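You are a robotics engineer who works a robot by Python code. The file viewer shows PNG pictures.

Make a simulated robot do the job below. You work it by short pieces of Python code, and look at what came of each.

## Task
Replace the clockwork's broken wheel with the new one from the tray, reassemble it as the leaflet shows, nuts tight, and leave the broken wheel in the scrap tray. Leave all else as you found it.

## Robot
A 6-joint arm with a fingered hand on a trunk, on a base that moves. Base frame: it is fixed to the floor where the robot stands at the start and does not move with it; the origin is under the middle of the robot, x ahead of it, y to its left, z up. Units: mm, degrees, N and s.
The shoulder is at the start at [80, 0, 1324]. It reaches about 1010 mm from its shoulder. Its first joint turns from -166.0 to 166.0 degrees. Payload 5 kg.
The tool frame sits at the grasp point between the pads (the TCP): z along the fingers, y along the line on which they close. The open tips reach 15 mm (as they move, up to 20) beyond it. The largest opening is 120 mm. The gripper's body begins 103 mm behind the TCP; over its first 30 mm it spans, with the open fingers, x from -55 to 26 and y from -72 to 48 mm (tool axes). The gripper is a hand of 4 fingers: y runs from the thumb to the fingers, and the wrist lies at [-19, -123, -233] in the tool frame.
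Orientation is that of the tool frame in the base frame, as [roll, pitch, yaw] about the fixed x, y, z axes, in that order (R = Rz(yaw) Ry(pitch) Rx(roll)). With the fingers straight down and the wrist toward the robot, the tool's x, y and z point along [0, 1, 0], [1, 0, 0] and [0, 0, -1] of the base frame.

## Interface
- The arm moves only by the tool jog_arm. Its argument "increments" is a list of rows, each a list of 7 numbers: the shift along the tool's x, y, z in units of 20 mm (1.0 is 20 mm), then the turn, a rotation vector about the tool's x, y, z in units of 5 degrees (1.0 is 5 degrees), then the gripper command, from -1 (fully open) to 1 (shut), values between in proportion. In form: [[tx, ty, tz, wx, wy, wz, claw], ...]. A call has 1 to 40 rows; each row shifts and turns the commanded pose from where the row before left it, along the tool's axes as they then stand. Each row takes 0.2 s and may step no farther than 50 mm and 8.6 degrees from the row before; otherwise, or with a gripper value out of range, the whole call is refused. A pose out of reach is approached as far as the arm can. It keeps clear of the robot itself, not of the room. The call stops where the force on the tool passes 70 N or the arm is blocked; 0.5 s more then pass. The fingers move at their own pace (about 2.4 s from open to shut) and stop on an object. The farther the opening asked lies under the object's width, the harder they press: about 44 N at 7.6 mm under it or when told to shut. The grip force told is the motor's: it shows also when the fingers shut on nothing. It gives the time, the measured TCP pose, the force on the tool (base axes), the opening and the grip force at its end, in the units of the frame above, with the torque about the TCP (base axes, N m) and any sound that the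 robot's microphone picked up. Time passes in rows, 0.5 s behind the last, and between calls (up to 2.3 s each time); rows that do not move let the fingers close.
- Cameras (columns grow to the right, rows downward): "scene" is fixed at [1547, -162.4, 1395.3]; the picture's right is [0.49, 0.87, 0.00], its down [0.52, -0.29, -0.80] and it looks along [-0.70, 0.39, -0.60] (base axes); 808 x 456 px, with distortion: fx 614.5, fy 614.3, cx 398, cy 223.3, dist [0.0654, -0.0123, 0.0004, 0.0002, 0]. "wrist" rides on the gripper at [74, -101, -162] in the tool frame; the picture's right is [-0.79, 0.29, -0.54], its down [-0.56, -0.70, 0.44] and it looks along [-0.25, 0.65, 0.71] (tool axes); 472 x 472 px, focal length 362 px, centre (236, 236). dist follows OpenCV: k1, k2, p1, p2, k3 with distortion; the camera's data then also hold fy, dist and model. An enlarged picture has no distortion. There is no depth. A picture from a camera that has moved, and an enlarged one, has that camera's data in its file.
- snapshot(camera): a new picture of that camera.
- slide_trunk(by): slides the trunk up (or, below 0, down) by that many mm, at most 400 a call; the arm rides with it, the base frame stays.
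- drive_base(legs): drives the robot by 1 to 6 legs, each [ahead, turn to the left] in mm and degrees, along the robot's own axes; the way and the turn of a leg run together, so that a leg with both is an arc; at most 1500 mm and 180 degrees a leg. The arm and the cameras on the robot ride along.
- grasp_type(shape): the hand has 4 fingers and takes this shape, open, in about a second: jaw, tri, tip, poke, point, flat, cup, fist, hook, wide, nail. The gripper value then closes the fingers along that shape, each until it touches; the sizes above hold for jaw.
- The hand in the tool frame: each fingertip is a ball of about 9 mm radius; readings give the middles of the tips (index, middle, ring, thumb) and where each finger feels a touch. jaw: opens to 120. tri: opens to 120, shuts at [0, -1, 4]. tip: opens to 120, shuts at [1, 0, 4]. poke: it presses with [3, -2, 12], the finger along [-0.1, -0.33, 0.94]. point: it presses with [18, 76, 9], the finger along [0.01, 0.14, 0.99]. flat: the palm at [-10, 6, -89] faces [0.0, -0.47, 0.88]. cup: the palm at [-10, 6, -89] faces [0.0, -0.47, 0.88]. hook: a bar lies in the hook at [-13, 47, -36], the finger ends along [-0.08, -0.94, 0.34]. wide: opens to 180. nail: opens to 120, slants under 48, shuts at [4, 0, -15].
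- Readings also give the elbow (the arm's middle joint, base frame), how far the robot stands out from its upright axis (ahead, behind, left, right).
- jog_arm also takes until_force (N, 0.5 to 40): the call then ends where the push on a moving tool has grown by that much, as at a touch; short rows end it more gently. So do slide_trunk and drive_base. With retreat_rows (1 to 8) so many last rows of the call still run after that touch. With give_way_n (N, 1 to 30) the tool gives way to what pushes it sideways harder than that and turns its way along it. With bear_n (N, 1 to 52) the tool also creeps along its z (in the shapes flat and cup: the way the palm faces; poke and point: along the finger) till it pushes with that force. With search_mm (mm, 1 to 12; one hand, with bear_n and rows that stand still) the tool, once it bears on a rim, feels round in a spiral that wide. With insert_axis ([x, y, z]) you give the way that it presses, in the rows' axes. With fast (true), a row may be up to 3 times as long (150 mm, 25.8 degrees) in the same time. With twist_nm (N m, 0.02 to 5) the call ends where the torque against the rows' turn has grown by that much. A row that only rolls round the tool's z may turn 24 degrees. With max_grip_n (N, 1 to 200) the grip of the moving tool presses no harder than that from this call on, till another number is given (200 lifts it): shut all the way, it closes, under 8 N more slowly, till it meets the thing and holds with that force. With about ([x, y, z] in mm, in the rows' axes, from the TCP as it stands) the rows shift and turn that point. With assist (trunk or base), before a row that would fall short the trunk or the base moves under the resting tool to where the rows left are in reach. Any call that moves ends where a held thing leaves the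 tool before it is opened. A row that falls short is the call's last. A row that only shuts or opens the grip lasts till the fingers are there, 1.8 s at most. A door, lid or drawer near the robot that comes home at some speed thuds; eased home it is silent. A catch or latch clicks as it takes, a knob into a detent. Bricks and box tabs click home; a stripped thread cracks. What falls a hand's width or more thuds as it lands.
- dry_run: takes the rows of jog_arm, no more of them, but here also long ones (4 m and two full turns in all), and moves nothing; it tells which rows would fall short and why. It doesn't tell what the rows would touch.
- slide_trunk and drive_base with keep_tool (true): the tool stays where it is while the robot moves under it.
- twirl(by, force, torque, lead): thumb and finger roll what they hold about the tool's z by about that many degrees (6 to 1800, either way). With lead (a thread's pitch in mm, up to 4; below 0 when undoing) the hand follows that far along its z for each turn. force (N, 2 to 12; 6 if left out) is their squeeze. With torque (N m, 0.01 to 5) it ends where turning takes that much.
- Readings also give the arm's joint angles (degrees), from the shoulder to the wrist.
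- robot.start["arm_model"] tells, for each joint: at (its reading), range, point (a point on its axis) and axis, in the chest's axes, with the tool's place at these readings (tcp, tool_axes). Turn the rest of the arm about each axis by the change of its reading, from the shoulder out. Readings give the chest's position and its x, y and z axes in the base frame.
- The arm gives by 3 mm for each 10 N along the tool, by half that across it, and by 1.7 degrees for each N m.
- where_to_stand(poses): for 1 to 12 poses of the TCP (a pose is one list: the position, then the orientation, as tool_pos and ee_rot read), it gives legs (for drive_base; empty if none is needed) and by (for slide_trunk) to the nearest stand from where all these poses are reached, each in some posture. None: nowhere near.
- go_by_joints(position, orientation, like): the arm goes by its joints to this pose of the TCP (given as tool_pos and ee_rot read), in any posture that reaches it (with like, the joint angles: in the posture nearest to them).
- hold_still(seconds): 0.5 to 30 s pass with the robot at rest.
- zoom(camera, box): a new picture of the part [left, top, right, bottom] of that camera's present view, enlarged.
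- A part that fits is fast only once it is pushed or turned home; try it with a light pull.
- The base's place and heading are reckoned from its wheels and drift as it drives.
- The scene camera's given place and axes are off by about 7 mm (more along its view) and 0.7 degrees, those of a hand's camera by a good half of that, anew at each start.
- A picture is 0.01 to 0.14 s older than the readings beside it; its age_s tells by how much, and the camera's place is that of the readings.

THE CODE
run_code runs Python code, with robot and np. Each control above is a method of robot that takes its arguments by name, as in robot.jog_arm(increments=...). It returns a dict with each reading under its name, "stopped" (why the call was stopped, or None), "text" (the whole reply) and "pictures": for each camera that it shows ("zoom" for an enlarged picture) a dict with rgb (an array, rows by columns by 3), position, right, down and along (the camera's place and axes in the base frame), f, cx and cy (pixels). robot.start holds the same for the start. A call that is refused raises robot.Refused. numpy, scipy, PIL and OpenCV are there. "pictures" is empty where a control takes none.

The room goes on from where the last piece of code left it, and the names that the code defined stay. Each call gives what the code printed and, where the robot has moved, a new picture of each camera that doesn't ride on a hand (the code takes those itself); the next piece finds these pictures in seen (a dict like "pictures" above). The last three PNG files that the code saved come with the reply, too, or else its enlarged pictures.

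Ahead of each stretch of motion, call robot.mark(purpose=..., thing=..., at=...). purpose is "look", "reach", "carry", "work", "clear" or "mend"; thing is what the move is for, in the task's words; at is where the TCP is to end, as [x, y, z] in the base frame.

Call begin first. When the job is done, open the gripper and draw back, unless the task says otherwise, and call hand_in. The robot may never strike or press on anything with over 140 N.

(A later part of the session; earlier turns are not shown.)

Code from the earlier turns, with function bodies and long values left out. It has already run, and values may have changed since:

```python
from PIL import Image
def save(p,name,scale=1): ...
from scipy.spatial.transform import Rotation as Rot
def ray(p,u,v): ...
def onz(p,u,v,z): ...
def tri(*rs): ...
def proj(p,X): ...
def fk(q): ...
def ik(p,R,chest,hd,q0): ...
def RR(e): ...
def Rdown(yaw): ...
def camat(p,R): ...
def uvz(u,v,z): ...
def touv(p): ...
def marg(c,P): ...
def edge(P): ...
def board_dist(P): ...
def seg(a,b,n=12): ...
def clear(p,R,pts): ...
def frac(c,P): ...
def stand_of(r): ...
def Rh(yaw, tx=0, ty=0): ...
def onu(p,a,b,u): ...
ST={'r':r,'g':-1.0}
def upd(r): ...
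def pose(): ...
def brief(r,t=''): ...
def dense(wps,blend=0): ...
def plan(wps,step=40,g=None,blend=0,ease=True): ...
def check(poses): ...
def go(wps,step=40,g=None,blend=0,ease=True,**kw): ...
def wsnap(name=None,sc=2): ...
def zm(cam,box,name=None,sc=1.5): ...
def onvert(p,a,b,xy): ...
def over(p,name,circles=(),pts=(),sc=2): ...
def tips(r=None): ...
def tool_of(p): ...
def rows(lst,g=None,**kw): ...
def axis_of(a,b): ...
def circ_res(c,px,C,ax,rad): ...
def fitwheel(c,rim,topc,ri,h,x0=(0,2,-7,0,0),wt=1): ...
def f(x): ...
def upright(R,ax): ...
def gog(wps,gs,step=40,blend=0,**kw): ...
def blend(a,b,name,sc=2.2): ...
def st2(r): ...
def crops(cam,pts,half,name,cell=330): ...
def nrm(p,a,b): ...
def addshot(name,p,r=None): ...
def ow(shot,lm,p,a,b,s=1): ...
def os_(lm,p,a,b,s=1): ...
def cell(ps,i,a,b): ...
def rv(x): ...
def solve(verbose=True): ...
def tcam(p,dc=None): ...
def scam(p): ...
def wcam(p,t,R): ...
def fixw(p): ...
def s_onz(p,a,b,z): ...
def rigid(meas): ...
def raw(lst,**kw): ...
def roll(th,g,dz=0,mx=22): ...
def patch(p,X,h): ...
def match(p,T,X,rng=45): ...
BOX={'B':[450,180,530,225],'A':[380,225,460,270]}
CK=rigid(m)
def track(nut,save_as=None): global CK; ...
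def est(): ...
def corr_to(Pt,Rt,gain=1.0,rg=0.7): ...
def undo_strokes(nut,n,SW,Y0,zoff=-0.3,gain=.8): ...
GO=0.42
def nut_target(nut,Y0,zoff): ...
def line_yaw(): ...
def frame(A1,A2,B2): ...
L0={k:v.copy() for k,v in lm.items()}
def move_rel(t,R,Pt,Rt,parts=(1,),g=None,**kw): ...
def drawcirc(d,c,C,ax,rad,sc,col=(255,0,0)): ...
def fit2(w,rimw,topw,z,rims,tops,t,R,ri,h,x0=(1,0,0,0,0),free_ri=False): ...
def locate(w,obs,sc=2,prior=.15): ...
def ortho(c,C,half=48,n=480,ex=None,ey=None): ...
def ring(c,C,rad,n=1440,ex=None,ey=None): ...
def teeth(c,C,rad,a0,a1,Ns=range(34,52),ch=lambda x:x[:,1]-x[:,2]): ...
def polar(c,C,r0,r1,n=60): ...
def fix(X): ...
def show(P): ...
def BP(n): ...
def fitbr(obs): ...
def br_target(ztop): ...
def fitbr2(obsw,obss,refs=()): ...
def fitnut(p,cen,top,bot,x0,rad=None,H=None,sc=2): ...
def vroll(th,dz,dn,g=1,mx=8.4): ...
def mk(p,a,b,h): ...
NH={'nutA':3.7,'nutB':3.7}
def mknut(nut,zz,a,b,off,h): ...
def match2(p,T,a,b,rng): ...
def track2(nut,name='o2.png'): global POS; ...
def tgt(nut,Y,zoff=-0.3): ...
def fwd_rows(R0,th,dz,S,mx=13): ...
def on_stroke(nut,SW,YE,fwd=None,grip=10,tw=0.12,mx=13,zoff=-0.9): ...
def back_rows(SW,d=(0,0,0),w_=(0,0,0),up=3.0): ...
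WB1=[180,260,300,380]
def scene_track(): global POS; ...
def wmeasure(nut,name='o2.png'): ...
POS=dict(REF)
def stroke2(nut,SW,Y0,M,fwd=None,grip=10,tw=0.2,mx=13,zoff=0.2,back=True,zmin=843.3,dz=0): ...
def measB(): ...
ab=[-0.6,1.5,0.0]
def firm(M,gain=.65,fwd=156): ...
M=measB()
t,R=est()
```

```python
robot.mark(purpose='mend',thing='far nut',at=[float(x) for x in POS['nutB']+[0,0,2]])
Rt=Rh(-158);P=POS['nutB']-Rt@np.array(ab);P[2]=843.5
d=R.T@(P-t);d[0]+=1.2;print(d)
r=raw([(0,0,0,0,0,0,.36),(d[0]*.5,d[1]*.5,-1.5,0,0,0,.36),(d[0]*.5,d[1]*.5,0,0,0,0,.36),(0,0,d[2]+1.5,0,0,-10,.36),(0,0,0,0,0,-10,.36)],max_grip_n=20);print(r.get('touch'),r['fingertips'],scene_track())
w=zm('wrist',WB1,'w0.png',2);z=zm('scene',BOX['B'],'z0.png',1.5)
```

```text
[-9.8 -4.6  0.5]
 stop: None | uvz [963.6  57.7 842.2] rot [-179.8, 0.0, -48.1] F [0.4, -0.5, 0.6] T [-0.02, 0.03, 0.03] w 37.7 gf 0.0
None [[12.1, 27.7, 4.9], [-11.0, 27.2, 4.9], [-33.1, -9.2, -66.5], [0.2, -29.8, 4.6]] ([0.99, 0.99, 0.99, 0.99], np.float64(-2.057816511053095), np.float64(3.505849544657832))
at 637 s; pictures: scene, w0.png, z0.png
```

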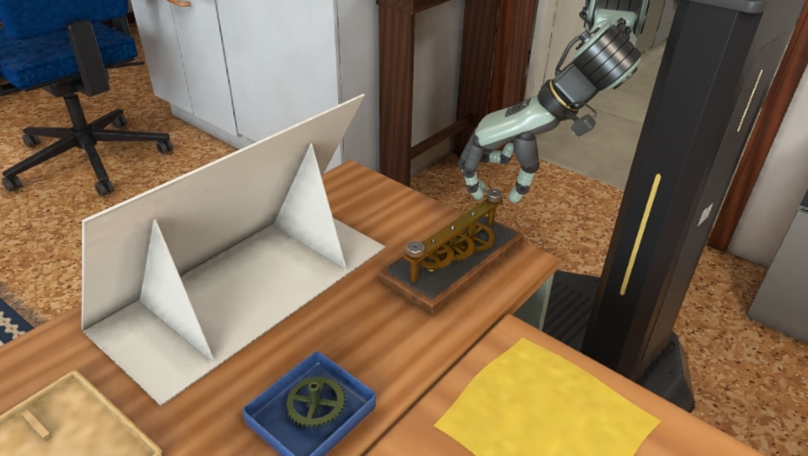

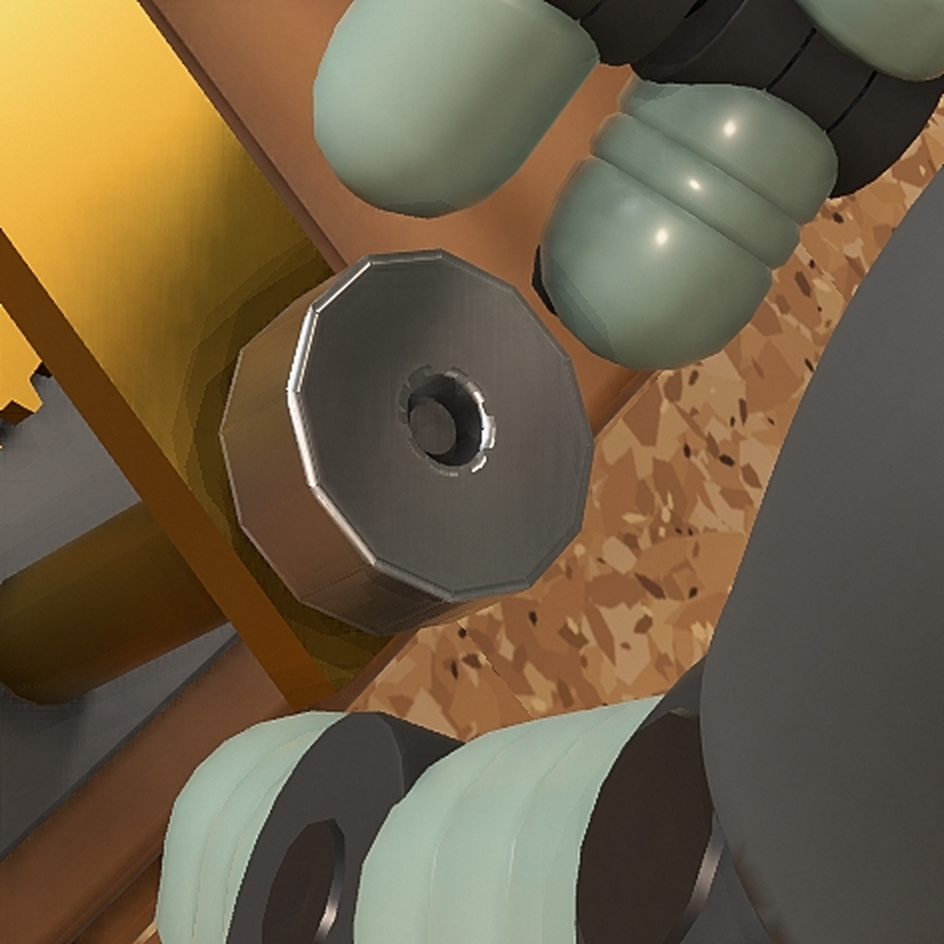

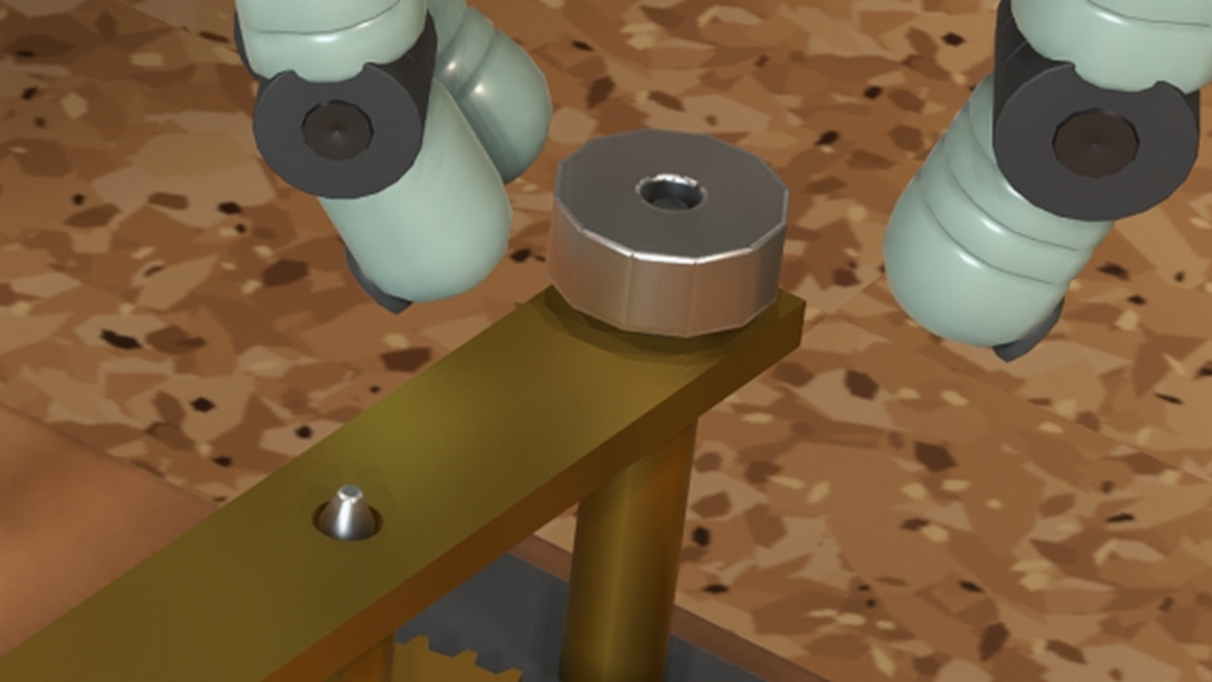

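```python
X=onvert(scam(z),671/1.5,192/1.5,POS['nutB']);print('nut top',touv(X),touv(POS['nutB']))
t,R=locate(w,[(X,(447,421))],prior=.15);print('in tool',R.T@(X-t),touv(t))
Rt=Rh(-158);P=X-Rt@np.array(ab);P[2]=841.8
d=R.T@(P-t)*[.75,.75,1];print(d)
robot.mark(purpose='work',thing='far nut',at=[float(x) for x in P])
r=raw([(*d,0,0,0,.36),(0,0,0,0,0,0,1),(0,0,0,0,0,0,1)],max_grip_n=20);print(r.get('touch'),r.get('mean force'),scene_track())
w=zm('wrist',WB1,'w0.png',2);z=zm('scene',BOX['B'],'z0.png',1.5);print(touv(est()[0]))
```

```text
nut top [961.2  53.3 840.9] [961.3  53.4 840.7]
locate [-0.3 -0.3  0.1] [-0.  0.  0.] res [ 0. -0.  0.]
in tool [2.1 3.2 1.5] [963.3  56.5 842.4]
[2.1 1.3 0.6]
 stop: None | uvz [961.8  55.7 839.8] rot [179.9, 0.0, -48.5] F [-1.8, 1.7, 0.0] T [-0.07, 0.1, -0.12] w 18.3 gf 19.7
[[15.1, 19.1, 13.6], [-6.4, 10.6, 3.5], None, [1.2, -11.6, 2.6]] [-1.66, 0.55, 0.53] ([0.98, 0.99, 0.99, 0.99], np.float64(-2.009752295848381), np.float64(0.09594690693562555))
[962.   55.2 840.1]
at 639 s; pictures: scene, w0.png, z0.png
```

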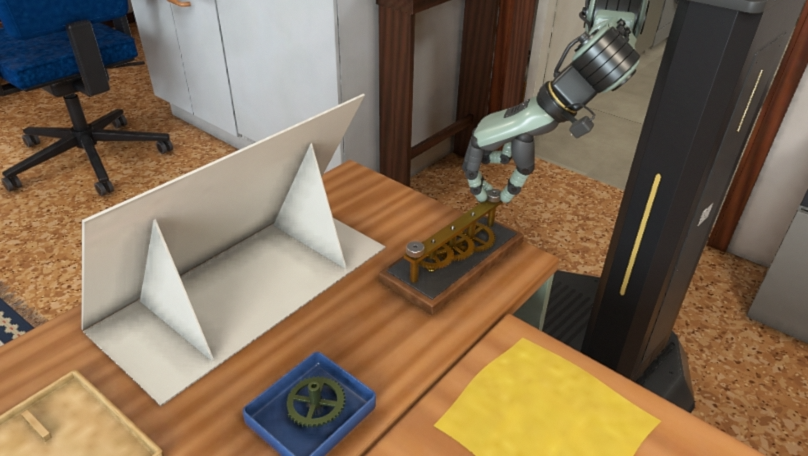

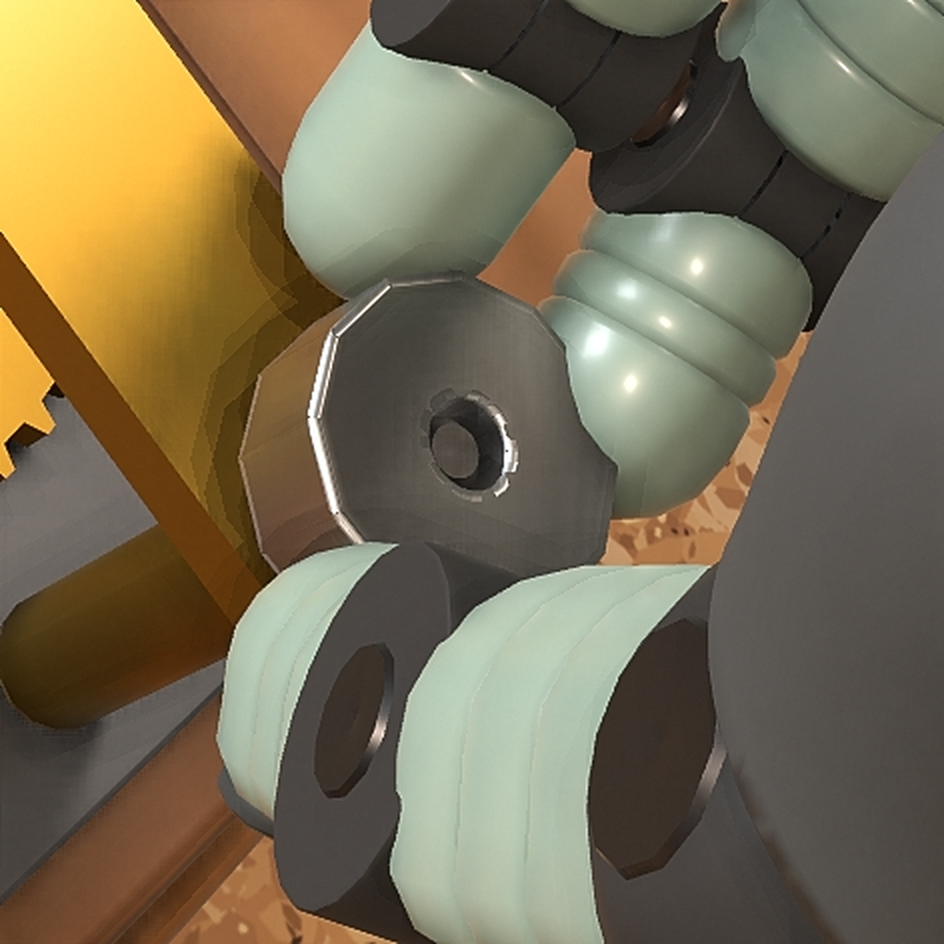

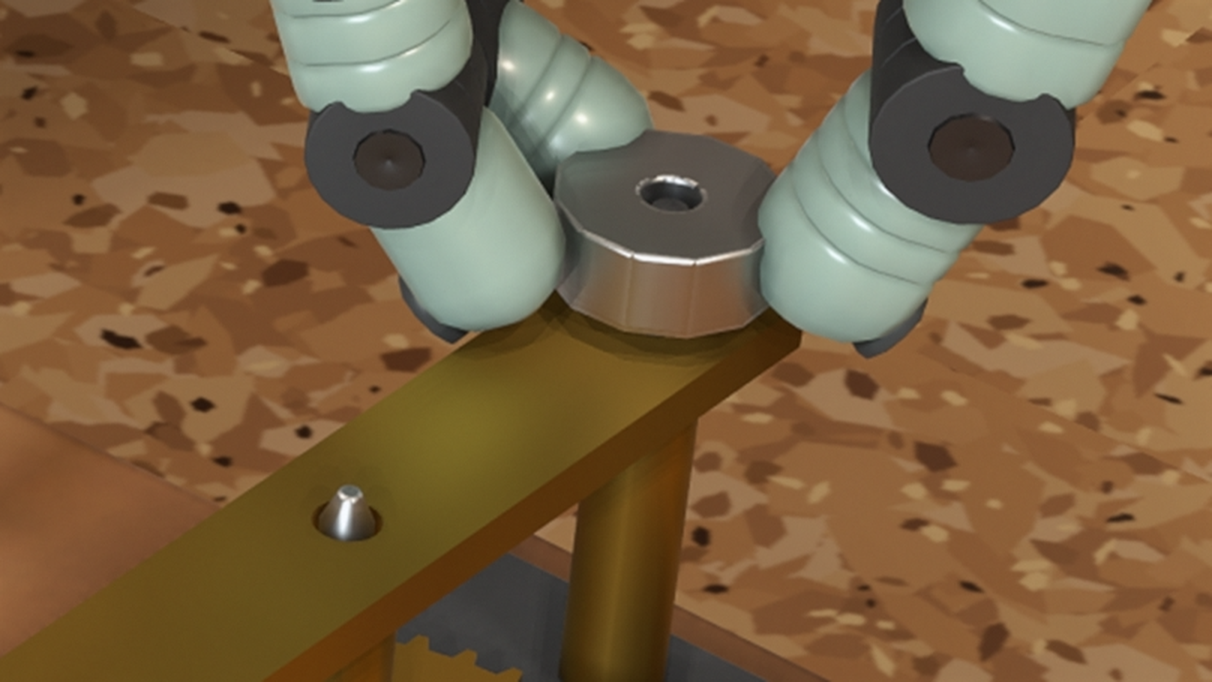

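```python
z0_,w0_=z,w
r=raw([(0,0,0,0,0,2.5,1)]*7,about=ab,max_grip_n=20,twist_nm=.36);print(r.get('touch'),r.get('sound'),scene_track())
w=zm('wrist',WB1,'w0.png',2);z=zm('scene',BOX['B'],'z1.png',1.5);blend(z0_,z,'z0.png',1.5)
```

```text
stop: None | uvz [961.7  54.7 839.7] rot [179.8, 0.1, -65.5] F [0.3, 1.4, 0.1] T [0.04, 0.06, 0.16] w 16.4 gf 20.2
[[8.5, 10.8, 3.4], [-7.7, 10.7, 4.1], None, [-2.0, -11.2, 3.1]] None ([0.97, 0.99, 1.0, 1.0], np.float64(-2.0020278281010127), np.float64(0.029219103922615185))
at 640 s; pictures: scene, w0.png, z1.png, z0.png
```

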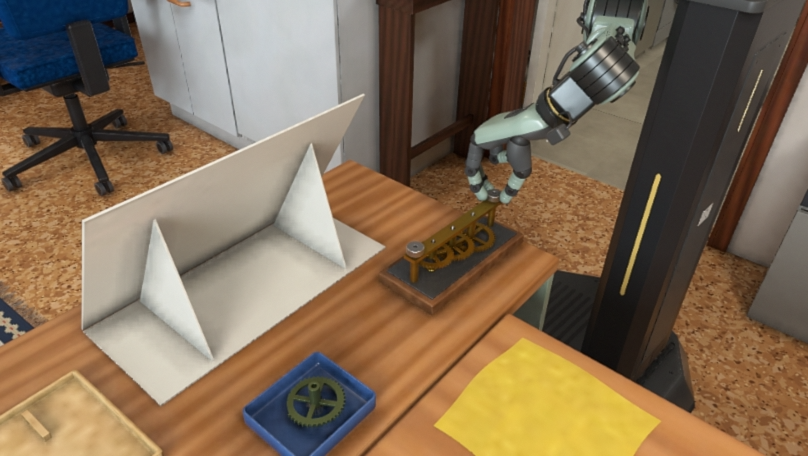

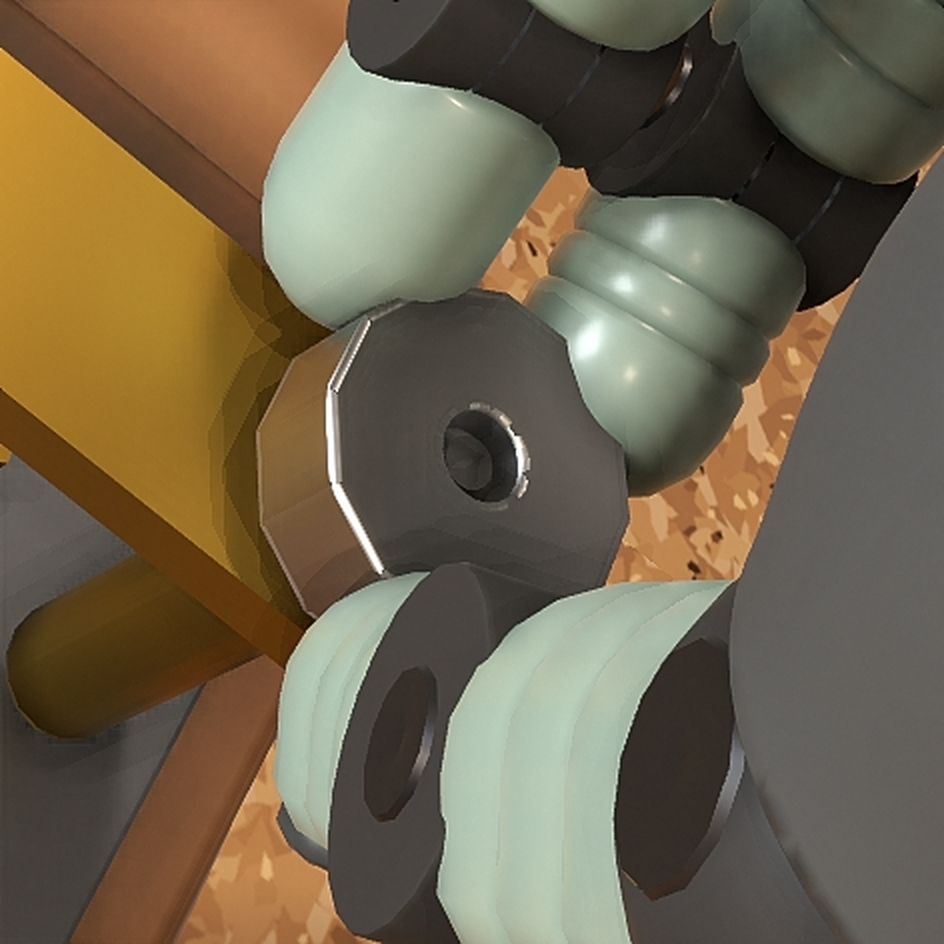

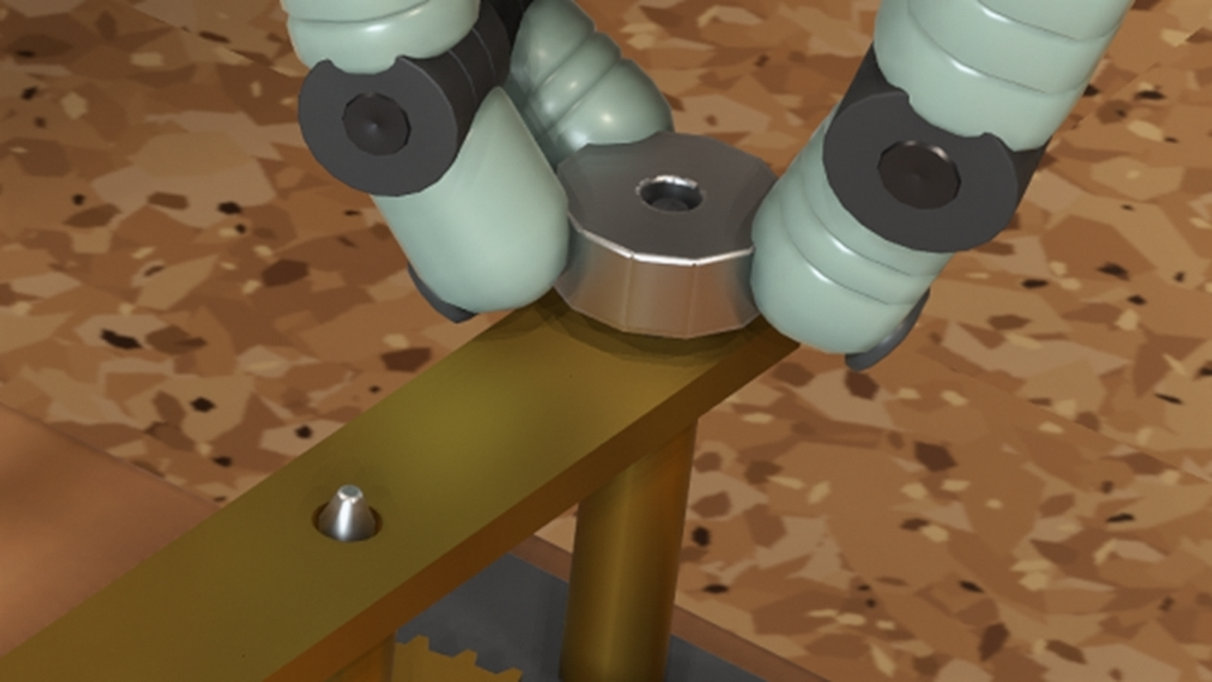

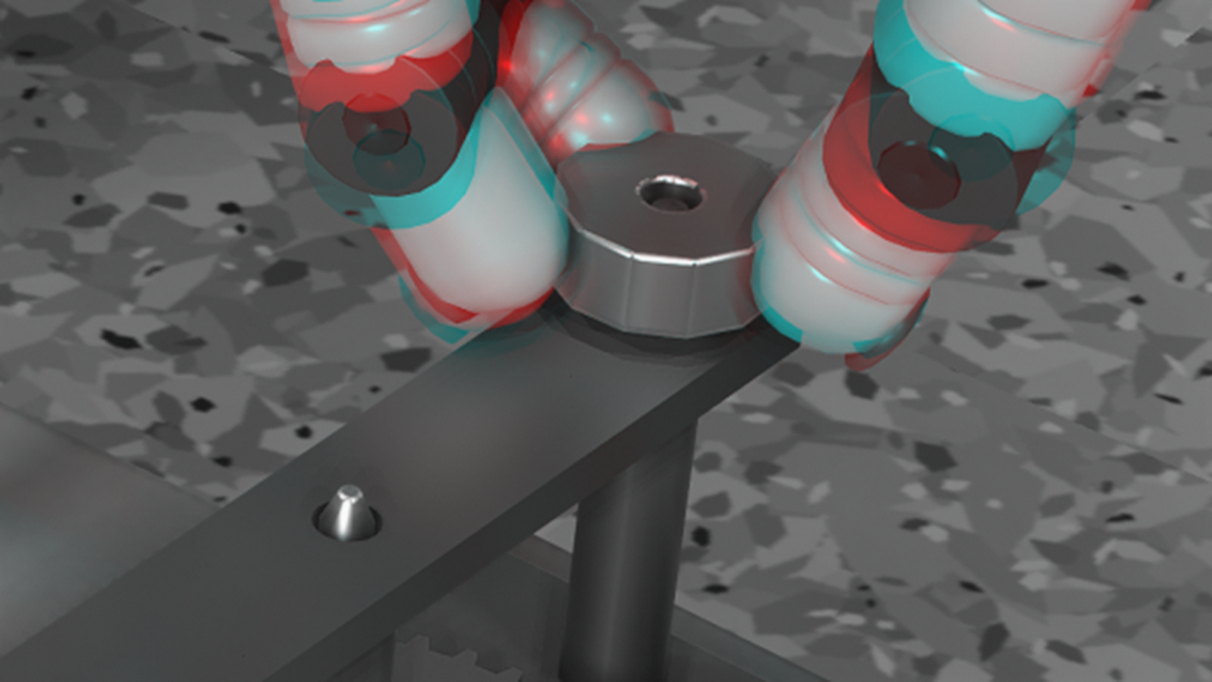

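```python
z0_=z
inc=[[0,0,0,0,0,0,1]]*2+[[0,0,0,0,0,1.5/5,1]]*4
print(robot.dry_run(increments=inc)['text'])
r=raw([(0,0,0,0,0,0,1)]*2+[(0,0,0,0,0,1.5,1)]*4,about=ab,max_grip_n=28,twist_nm=.13);print(r.get('touch'),r.get('sound'),r['joint angles'],scene_track())
w=zm('wrist',WB1,'w0.png',2);z=zm('scene',BOX['B']);blend(z0_,z,'z0.png',1.5)
```

```text
every row is in reach
fingertips at the last pose, as now bent (base frame): [[874.0, 364.0, 837.0], [867.0, 385.0, 837.0], [880.0, 413.0, 919.0], [901.0, 389.0, 838.0]]
 stop: stopped in row 6: the torque grew by the amount asked; the commanded pose is now the measured one | uvz [963.6  55.6 839.4] rot [179.7, 0.0, -70.4] F [-0.5, 2.3, 0.7] T [-0.04, 0.01, 0.3] w 15.2 gf 28.0
[[10.4, 11.2, 3.9], [-8.1, 9.7, 4.1], None, [-0.1, -11.0, 3.0]] None [-114.8, 1.2, 0.0, 101.3, -37.8, -112.7, 99.2] ([0.96, 0.99, 1.0, 1.0], np.float64(-2.009842547878631), np.float64(0.015814151666132738))
at 643 s; pictures: scene, w0.png, z0.png
```

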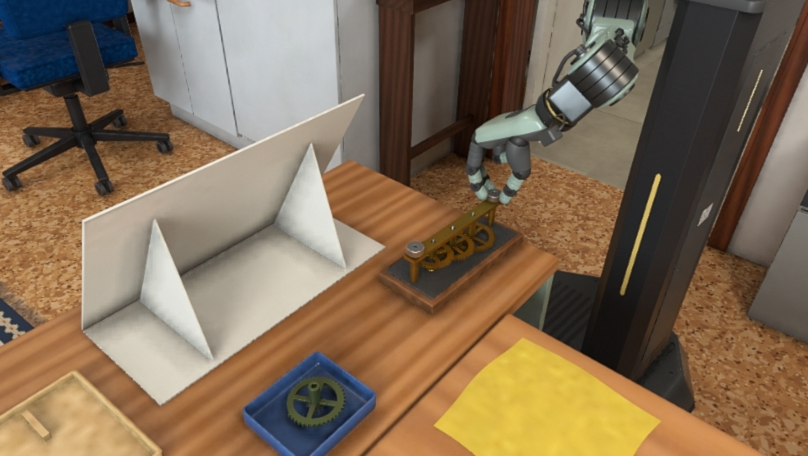

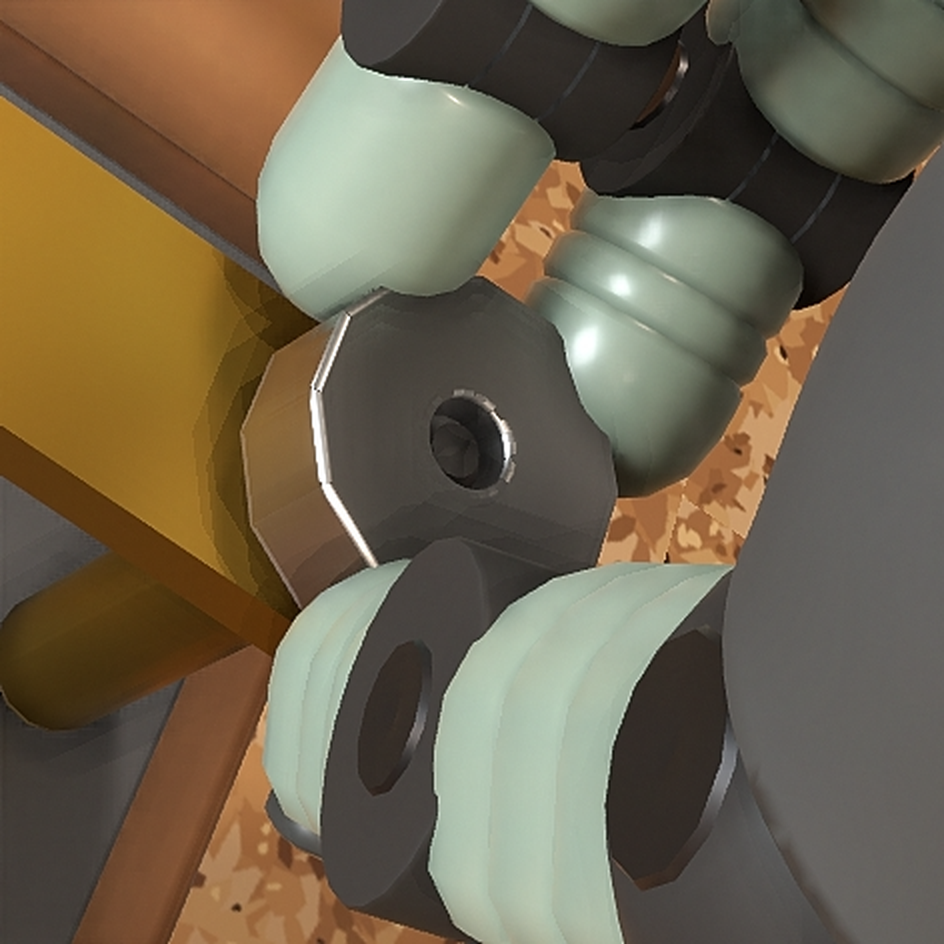

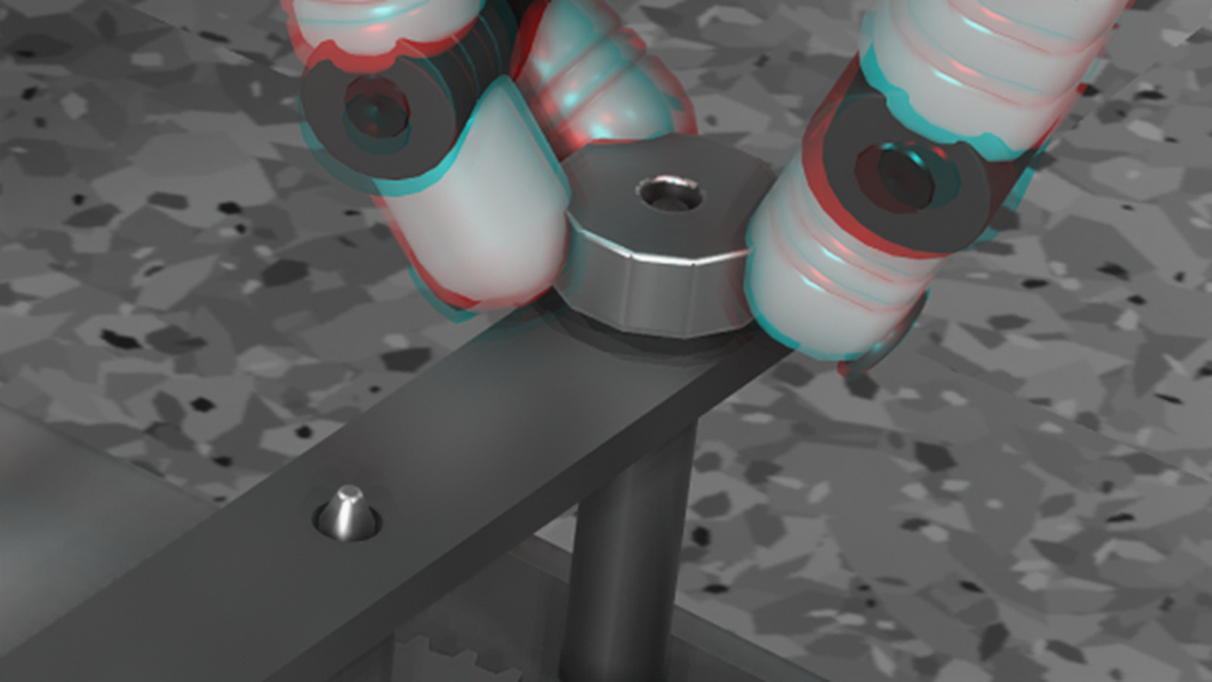

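```python
zL=z
t,R=pose();up=R.T@np.array([0,0,1.])
Rend=Rh(-140);Pend=uvz(960,45,950)
robot.mark(purpose='clear',thing='far nut',at=[float(x) for x in Pend])
r=raw([(0,0,0,0,0,0,.3),(0,0,0,0,0,0,.3),(*(up*8),0,0,-1,.3),(*(up*16),0,0,-4,.3)],max_grip_n=200)
wps=[(Pend,Rend)]
rw,ps=plan(wps,25,-1);check(ps);dr=robot.dry_run(increments=rw)['text'];print(dr)
if dr.startswith('every'): r=go(wps,25,-1)
print(scene_track())
zB=zm('scene',BOX['B']);blend(zL,zB,'z1.png',1.5)
z=zm('scene',[370,180,530,320],'z0.png',1.5)
CK={k:v+(POS['p2']-CK['p2'])*[1,1,0] for k,v in CK.items()}
for k in ('p1','p2','p3','nutA','nutB'): CK[k]=np.r_[POS[k][:2],CK[k][2]]
NH={'nutA':0,'nutB':0}
for i in range(2):
    track('nutA');track('nutB')
w=wsnap('w0.png',2)
```

```text
stop: None | uvz [963.1  54.6 862.1] rot [179.8, 0.1, -65.8] F [-1.3, -0.6, -0.5] T [0.02, 0.0, -0.02] w 40.6 gf 0.1
err,clear,elbow,wrist [(0, 153, 108, -112), (0, 147, 113, -110), (0, 142, 117, -108), (0, 138, 121, -106), (0, 134, 125, -104), (0, 133, 127, -103)]
every row is in reach
fingertips at the last pose, as now bent (base frame): [[881.0, 339.0, 947.0], [862.0, 350.0, 948.0], [862.0, 395.0, 1018.0], [902.0, 398.0, 948.0]]
 stop: None | uvz [961.8  44.5 952.4] rot [-179.9, 0.0, -30.1] F [0.4, -0.9, 0.2] T [0.04, -0.01, -0.02] w 118.0 gf 0.1
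([0.98, 0.99, 1.0, 1.0], np.float64(-2.044902703464555), np.float64(0.076660055303699))
   nutA rise -0.02 side 0.06 match 0.87 pins [0.98, 0.99, 0.99] stud [ 952.5 -141.8  840.7] moved 0.33
   nutB rise -0.19 side 0.12 match 0.93 pins [0.98, 0.99, 0.98] stud [961.3  53.8 840.7] moved 0.03
   nutA rise -0.03 side 0.06 match 0.87 pins [0.98, 0.99, 0.99] stud [ 952.5 -141.8  840.7] moved 0.0
   nutB rise -0.19 side 0.11 match 0.93 pins [0.98, 0.99, 0.99] stud [961.3  53.8 840.7] moved 0.0
at 646 s; pictures: scene, z1.png, z0.png, w0.png
```

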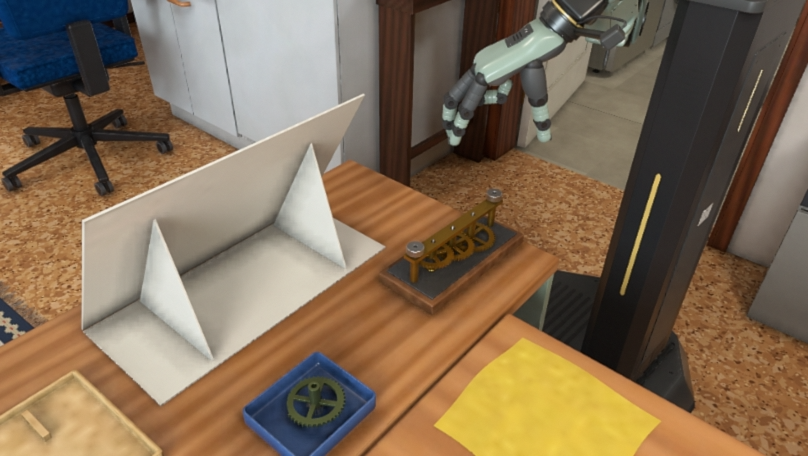

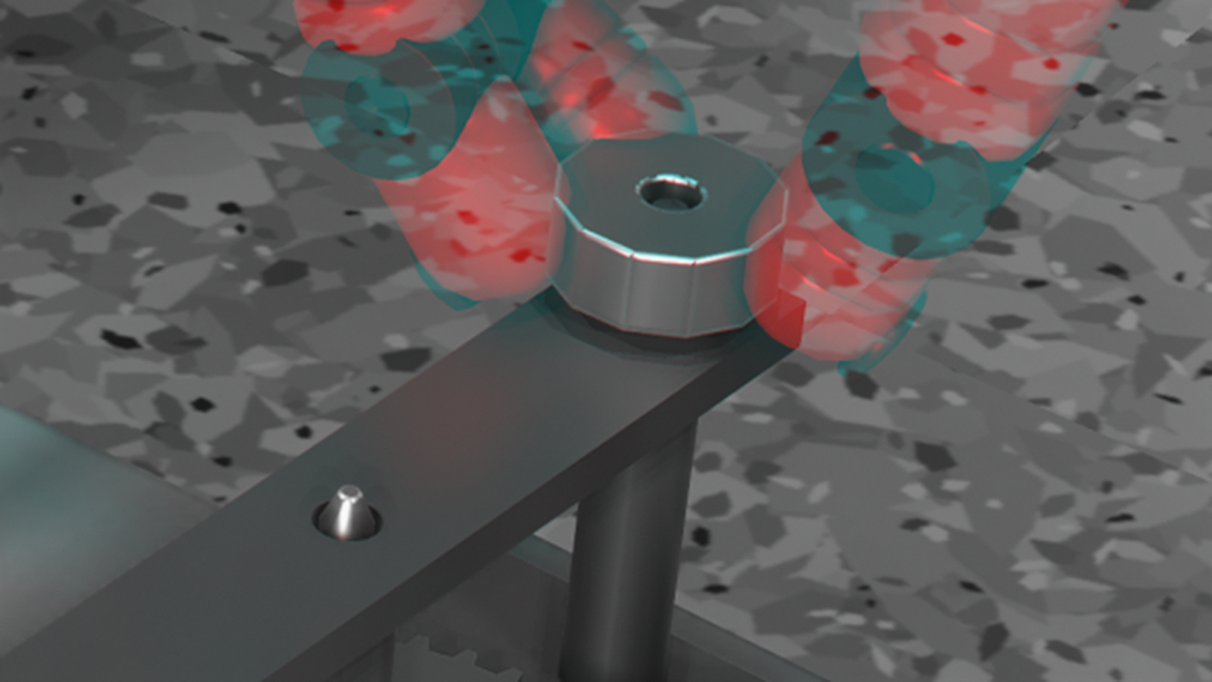

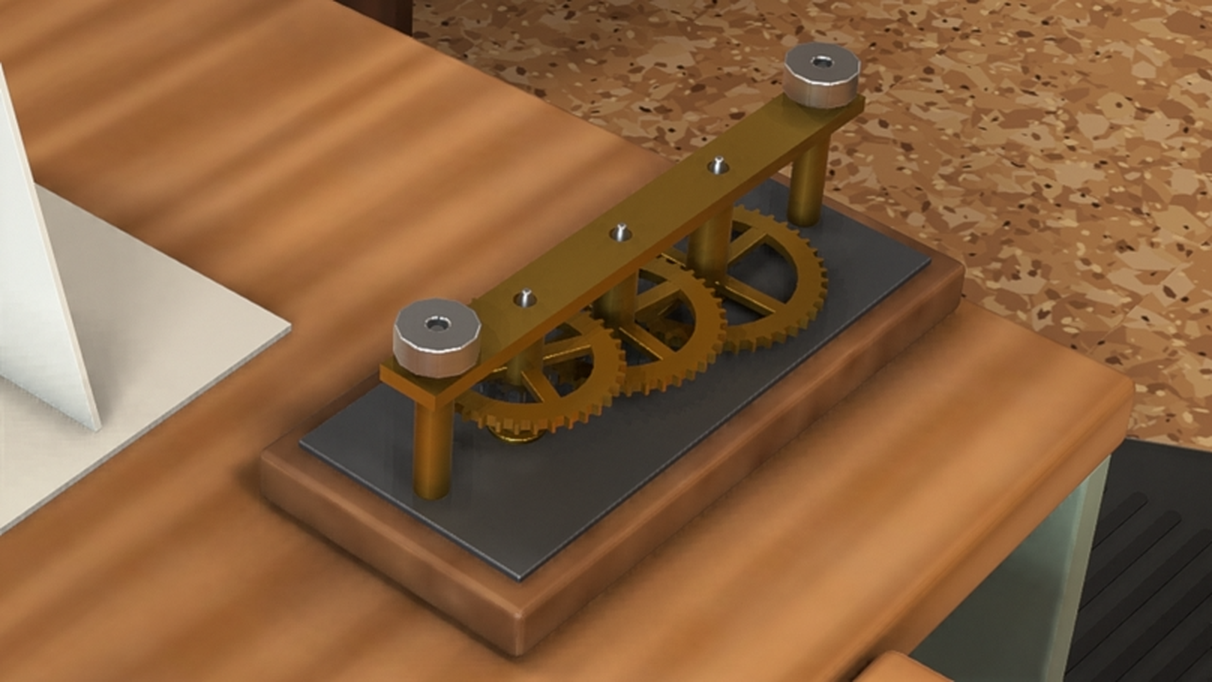

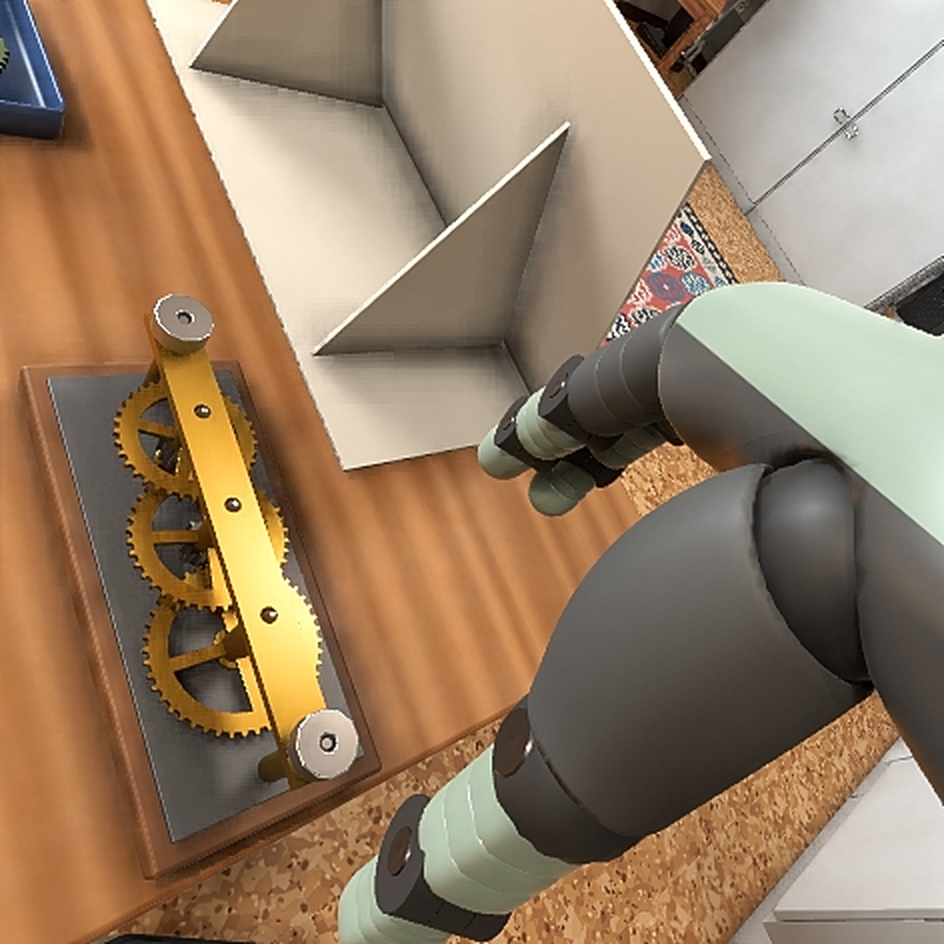

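```python
s0=robot.start['pictures']['scene'];s1=robot.snapshot(camera='scene')['pictures']['scene']
blend(s0,s1,'o.png',1.8)
A=Image.fromarray(s0['rgb']).crop((360,170,570,330)).resize((840,640),Image.LANCZOS);B=Image.fromarray(s1['rgb']).crop((360,170,570,330)).resize((840,640),Image.LANCZOS)
im=Image.new('RGB',(1680,640));im.paste(A,(0,0));im.paste(B,(840,0));im.save('o2.png')
print({k:np.round(touv(v),1) for k,v in L0.items()});print({k:np.round(touv(v),1) for k,v in CK.items()})
z=zm('scene',[400,215,500,290],'z0.png',1.5)
```

```text
{'nutA': array([ 954.6, -155.6,  840.7]), 'p1': array([ 953.3, -113.8,  829.4]), 'p2': array([951.8, -66.8, 829.5]), 'p3': array([950.3, -15.8, 829.5]), 'nutB': array([948.6,  40.1, 840.7]), 'newhub': array([774.5,  -0.7, 793.2]), 'stand': array([848.2, -88. , 752.4]), 'plate': array([993.9,  53.2, 775.4]), 'gus': array([ 837.2, -170.4,  752.4]), 'h10': array([766.7,  73.2, 865.1]), 'h27': array([773.7,  -1.1, 793.4]), 'nutB2': array([961.3,  40.2, 840.7]), 'parkB': array([1012., -257.,  764.]), 'nutA3': array([ 955. , -151.5,  840.7]), 'parkA': array([ 920.8, -258.6,  764. ]), 'studA': array([ 955.1, -151.4,  838.4]), 'p1c': array([ 955.4, -109.5,  829.4]), 'p2c': array([955.7, -62.5, 829.5]), 'bA1': array([ 944.4, -163.5,  826.6]), 'bA2': array([ 966.2, -163.4,  826.6]), 'sh': array([ 955.6, -109.3,  819.4])}
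{'nutA': array([ 952.5, -141.8,  840.7]), 'p1': array([ 954.3, -100. ,  829.4]), 'p2': array([956.4, -53. , 829.5]), 'p3': array([958.8,  -2.1, 829.5]), 'nutB': array([961.3,  53.8, 840.7]), 'plate': array([1007.4,   63.5,  775.4])}
at 646 s; pictures: o.png, o2.png, z0.png
```

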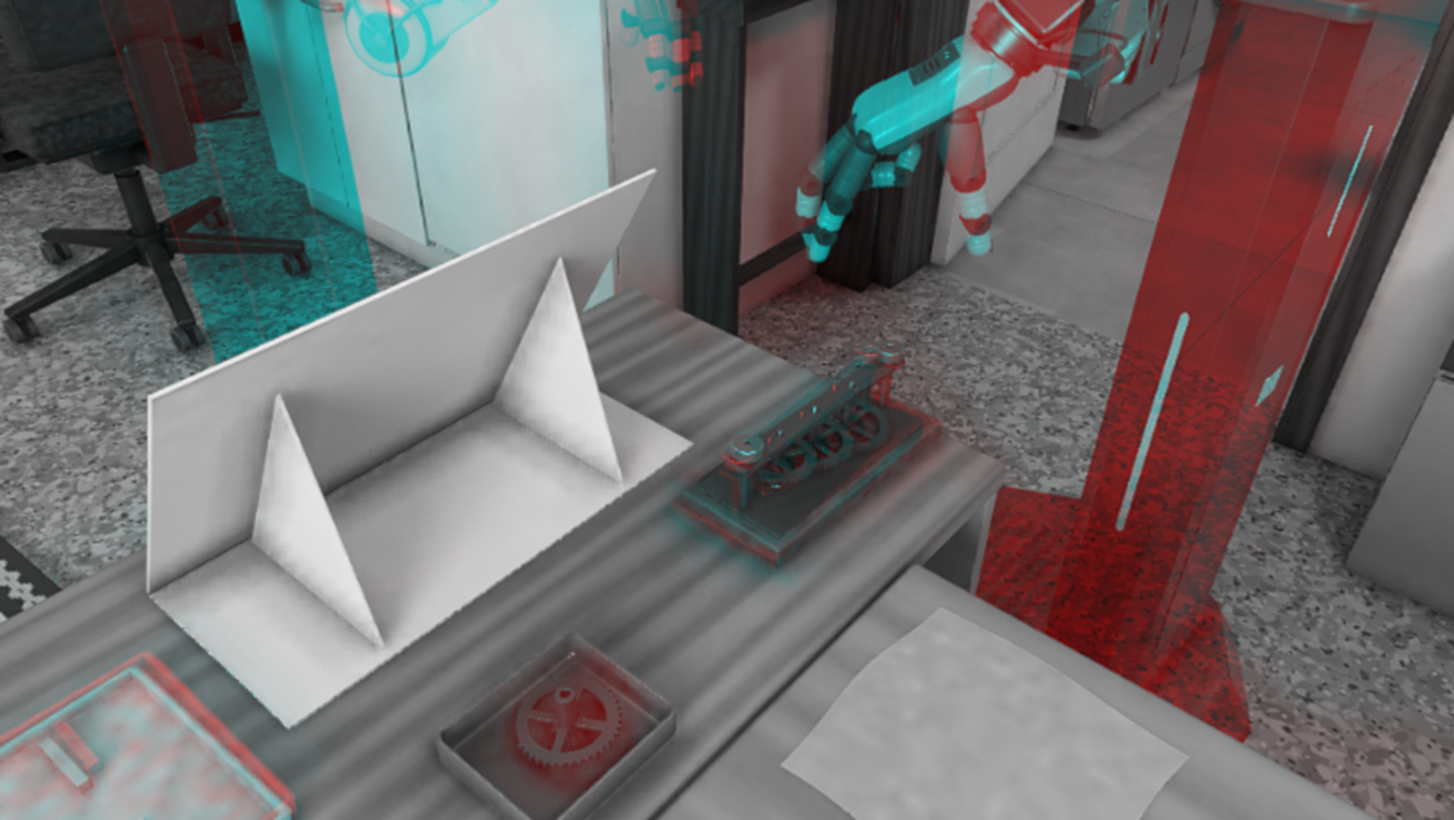

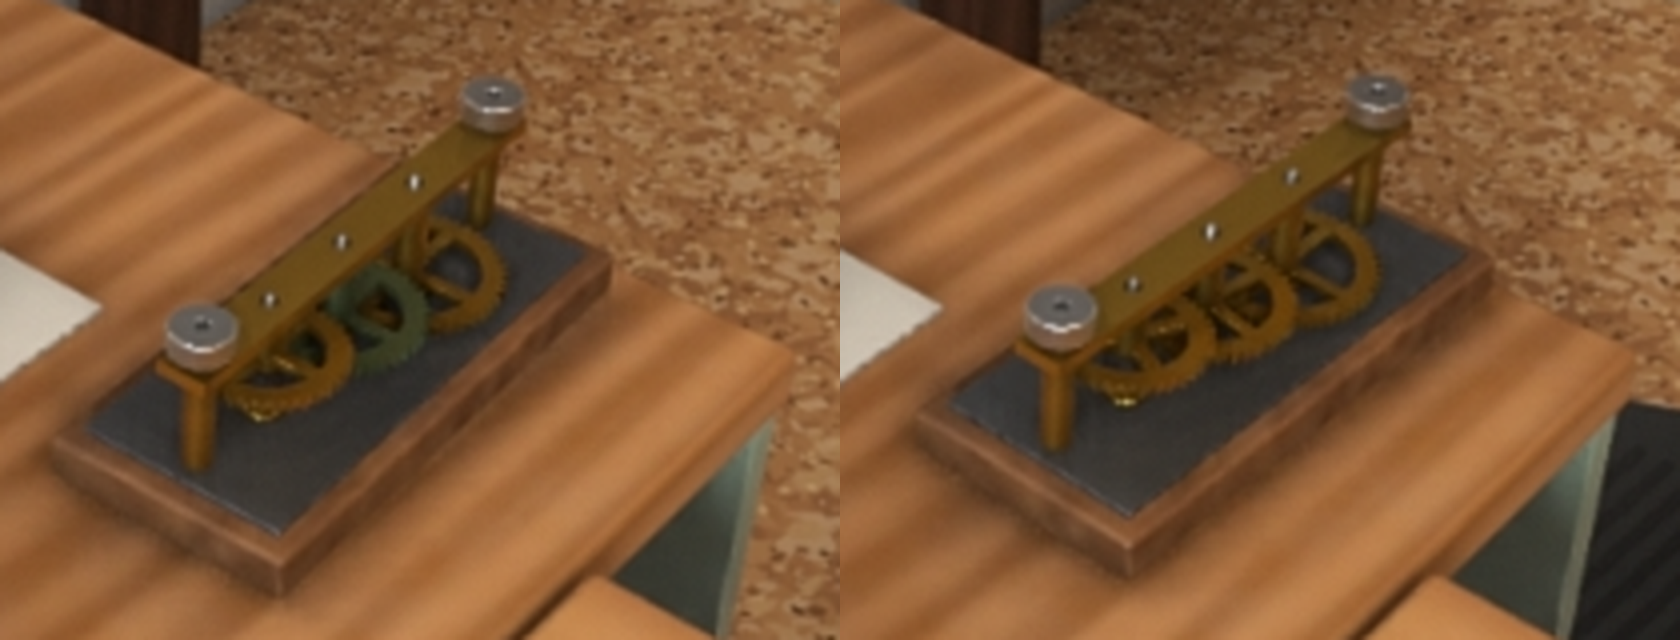

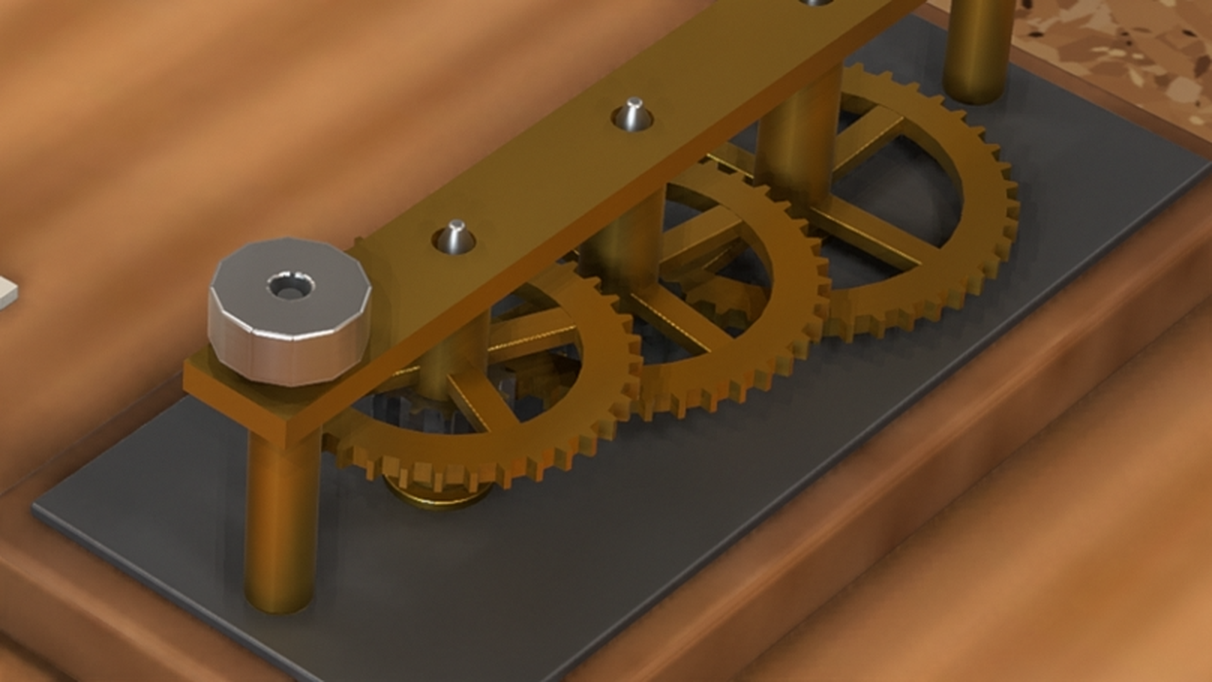

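Request:
hand_in()

```text
Handed in.
```

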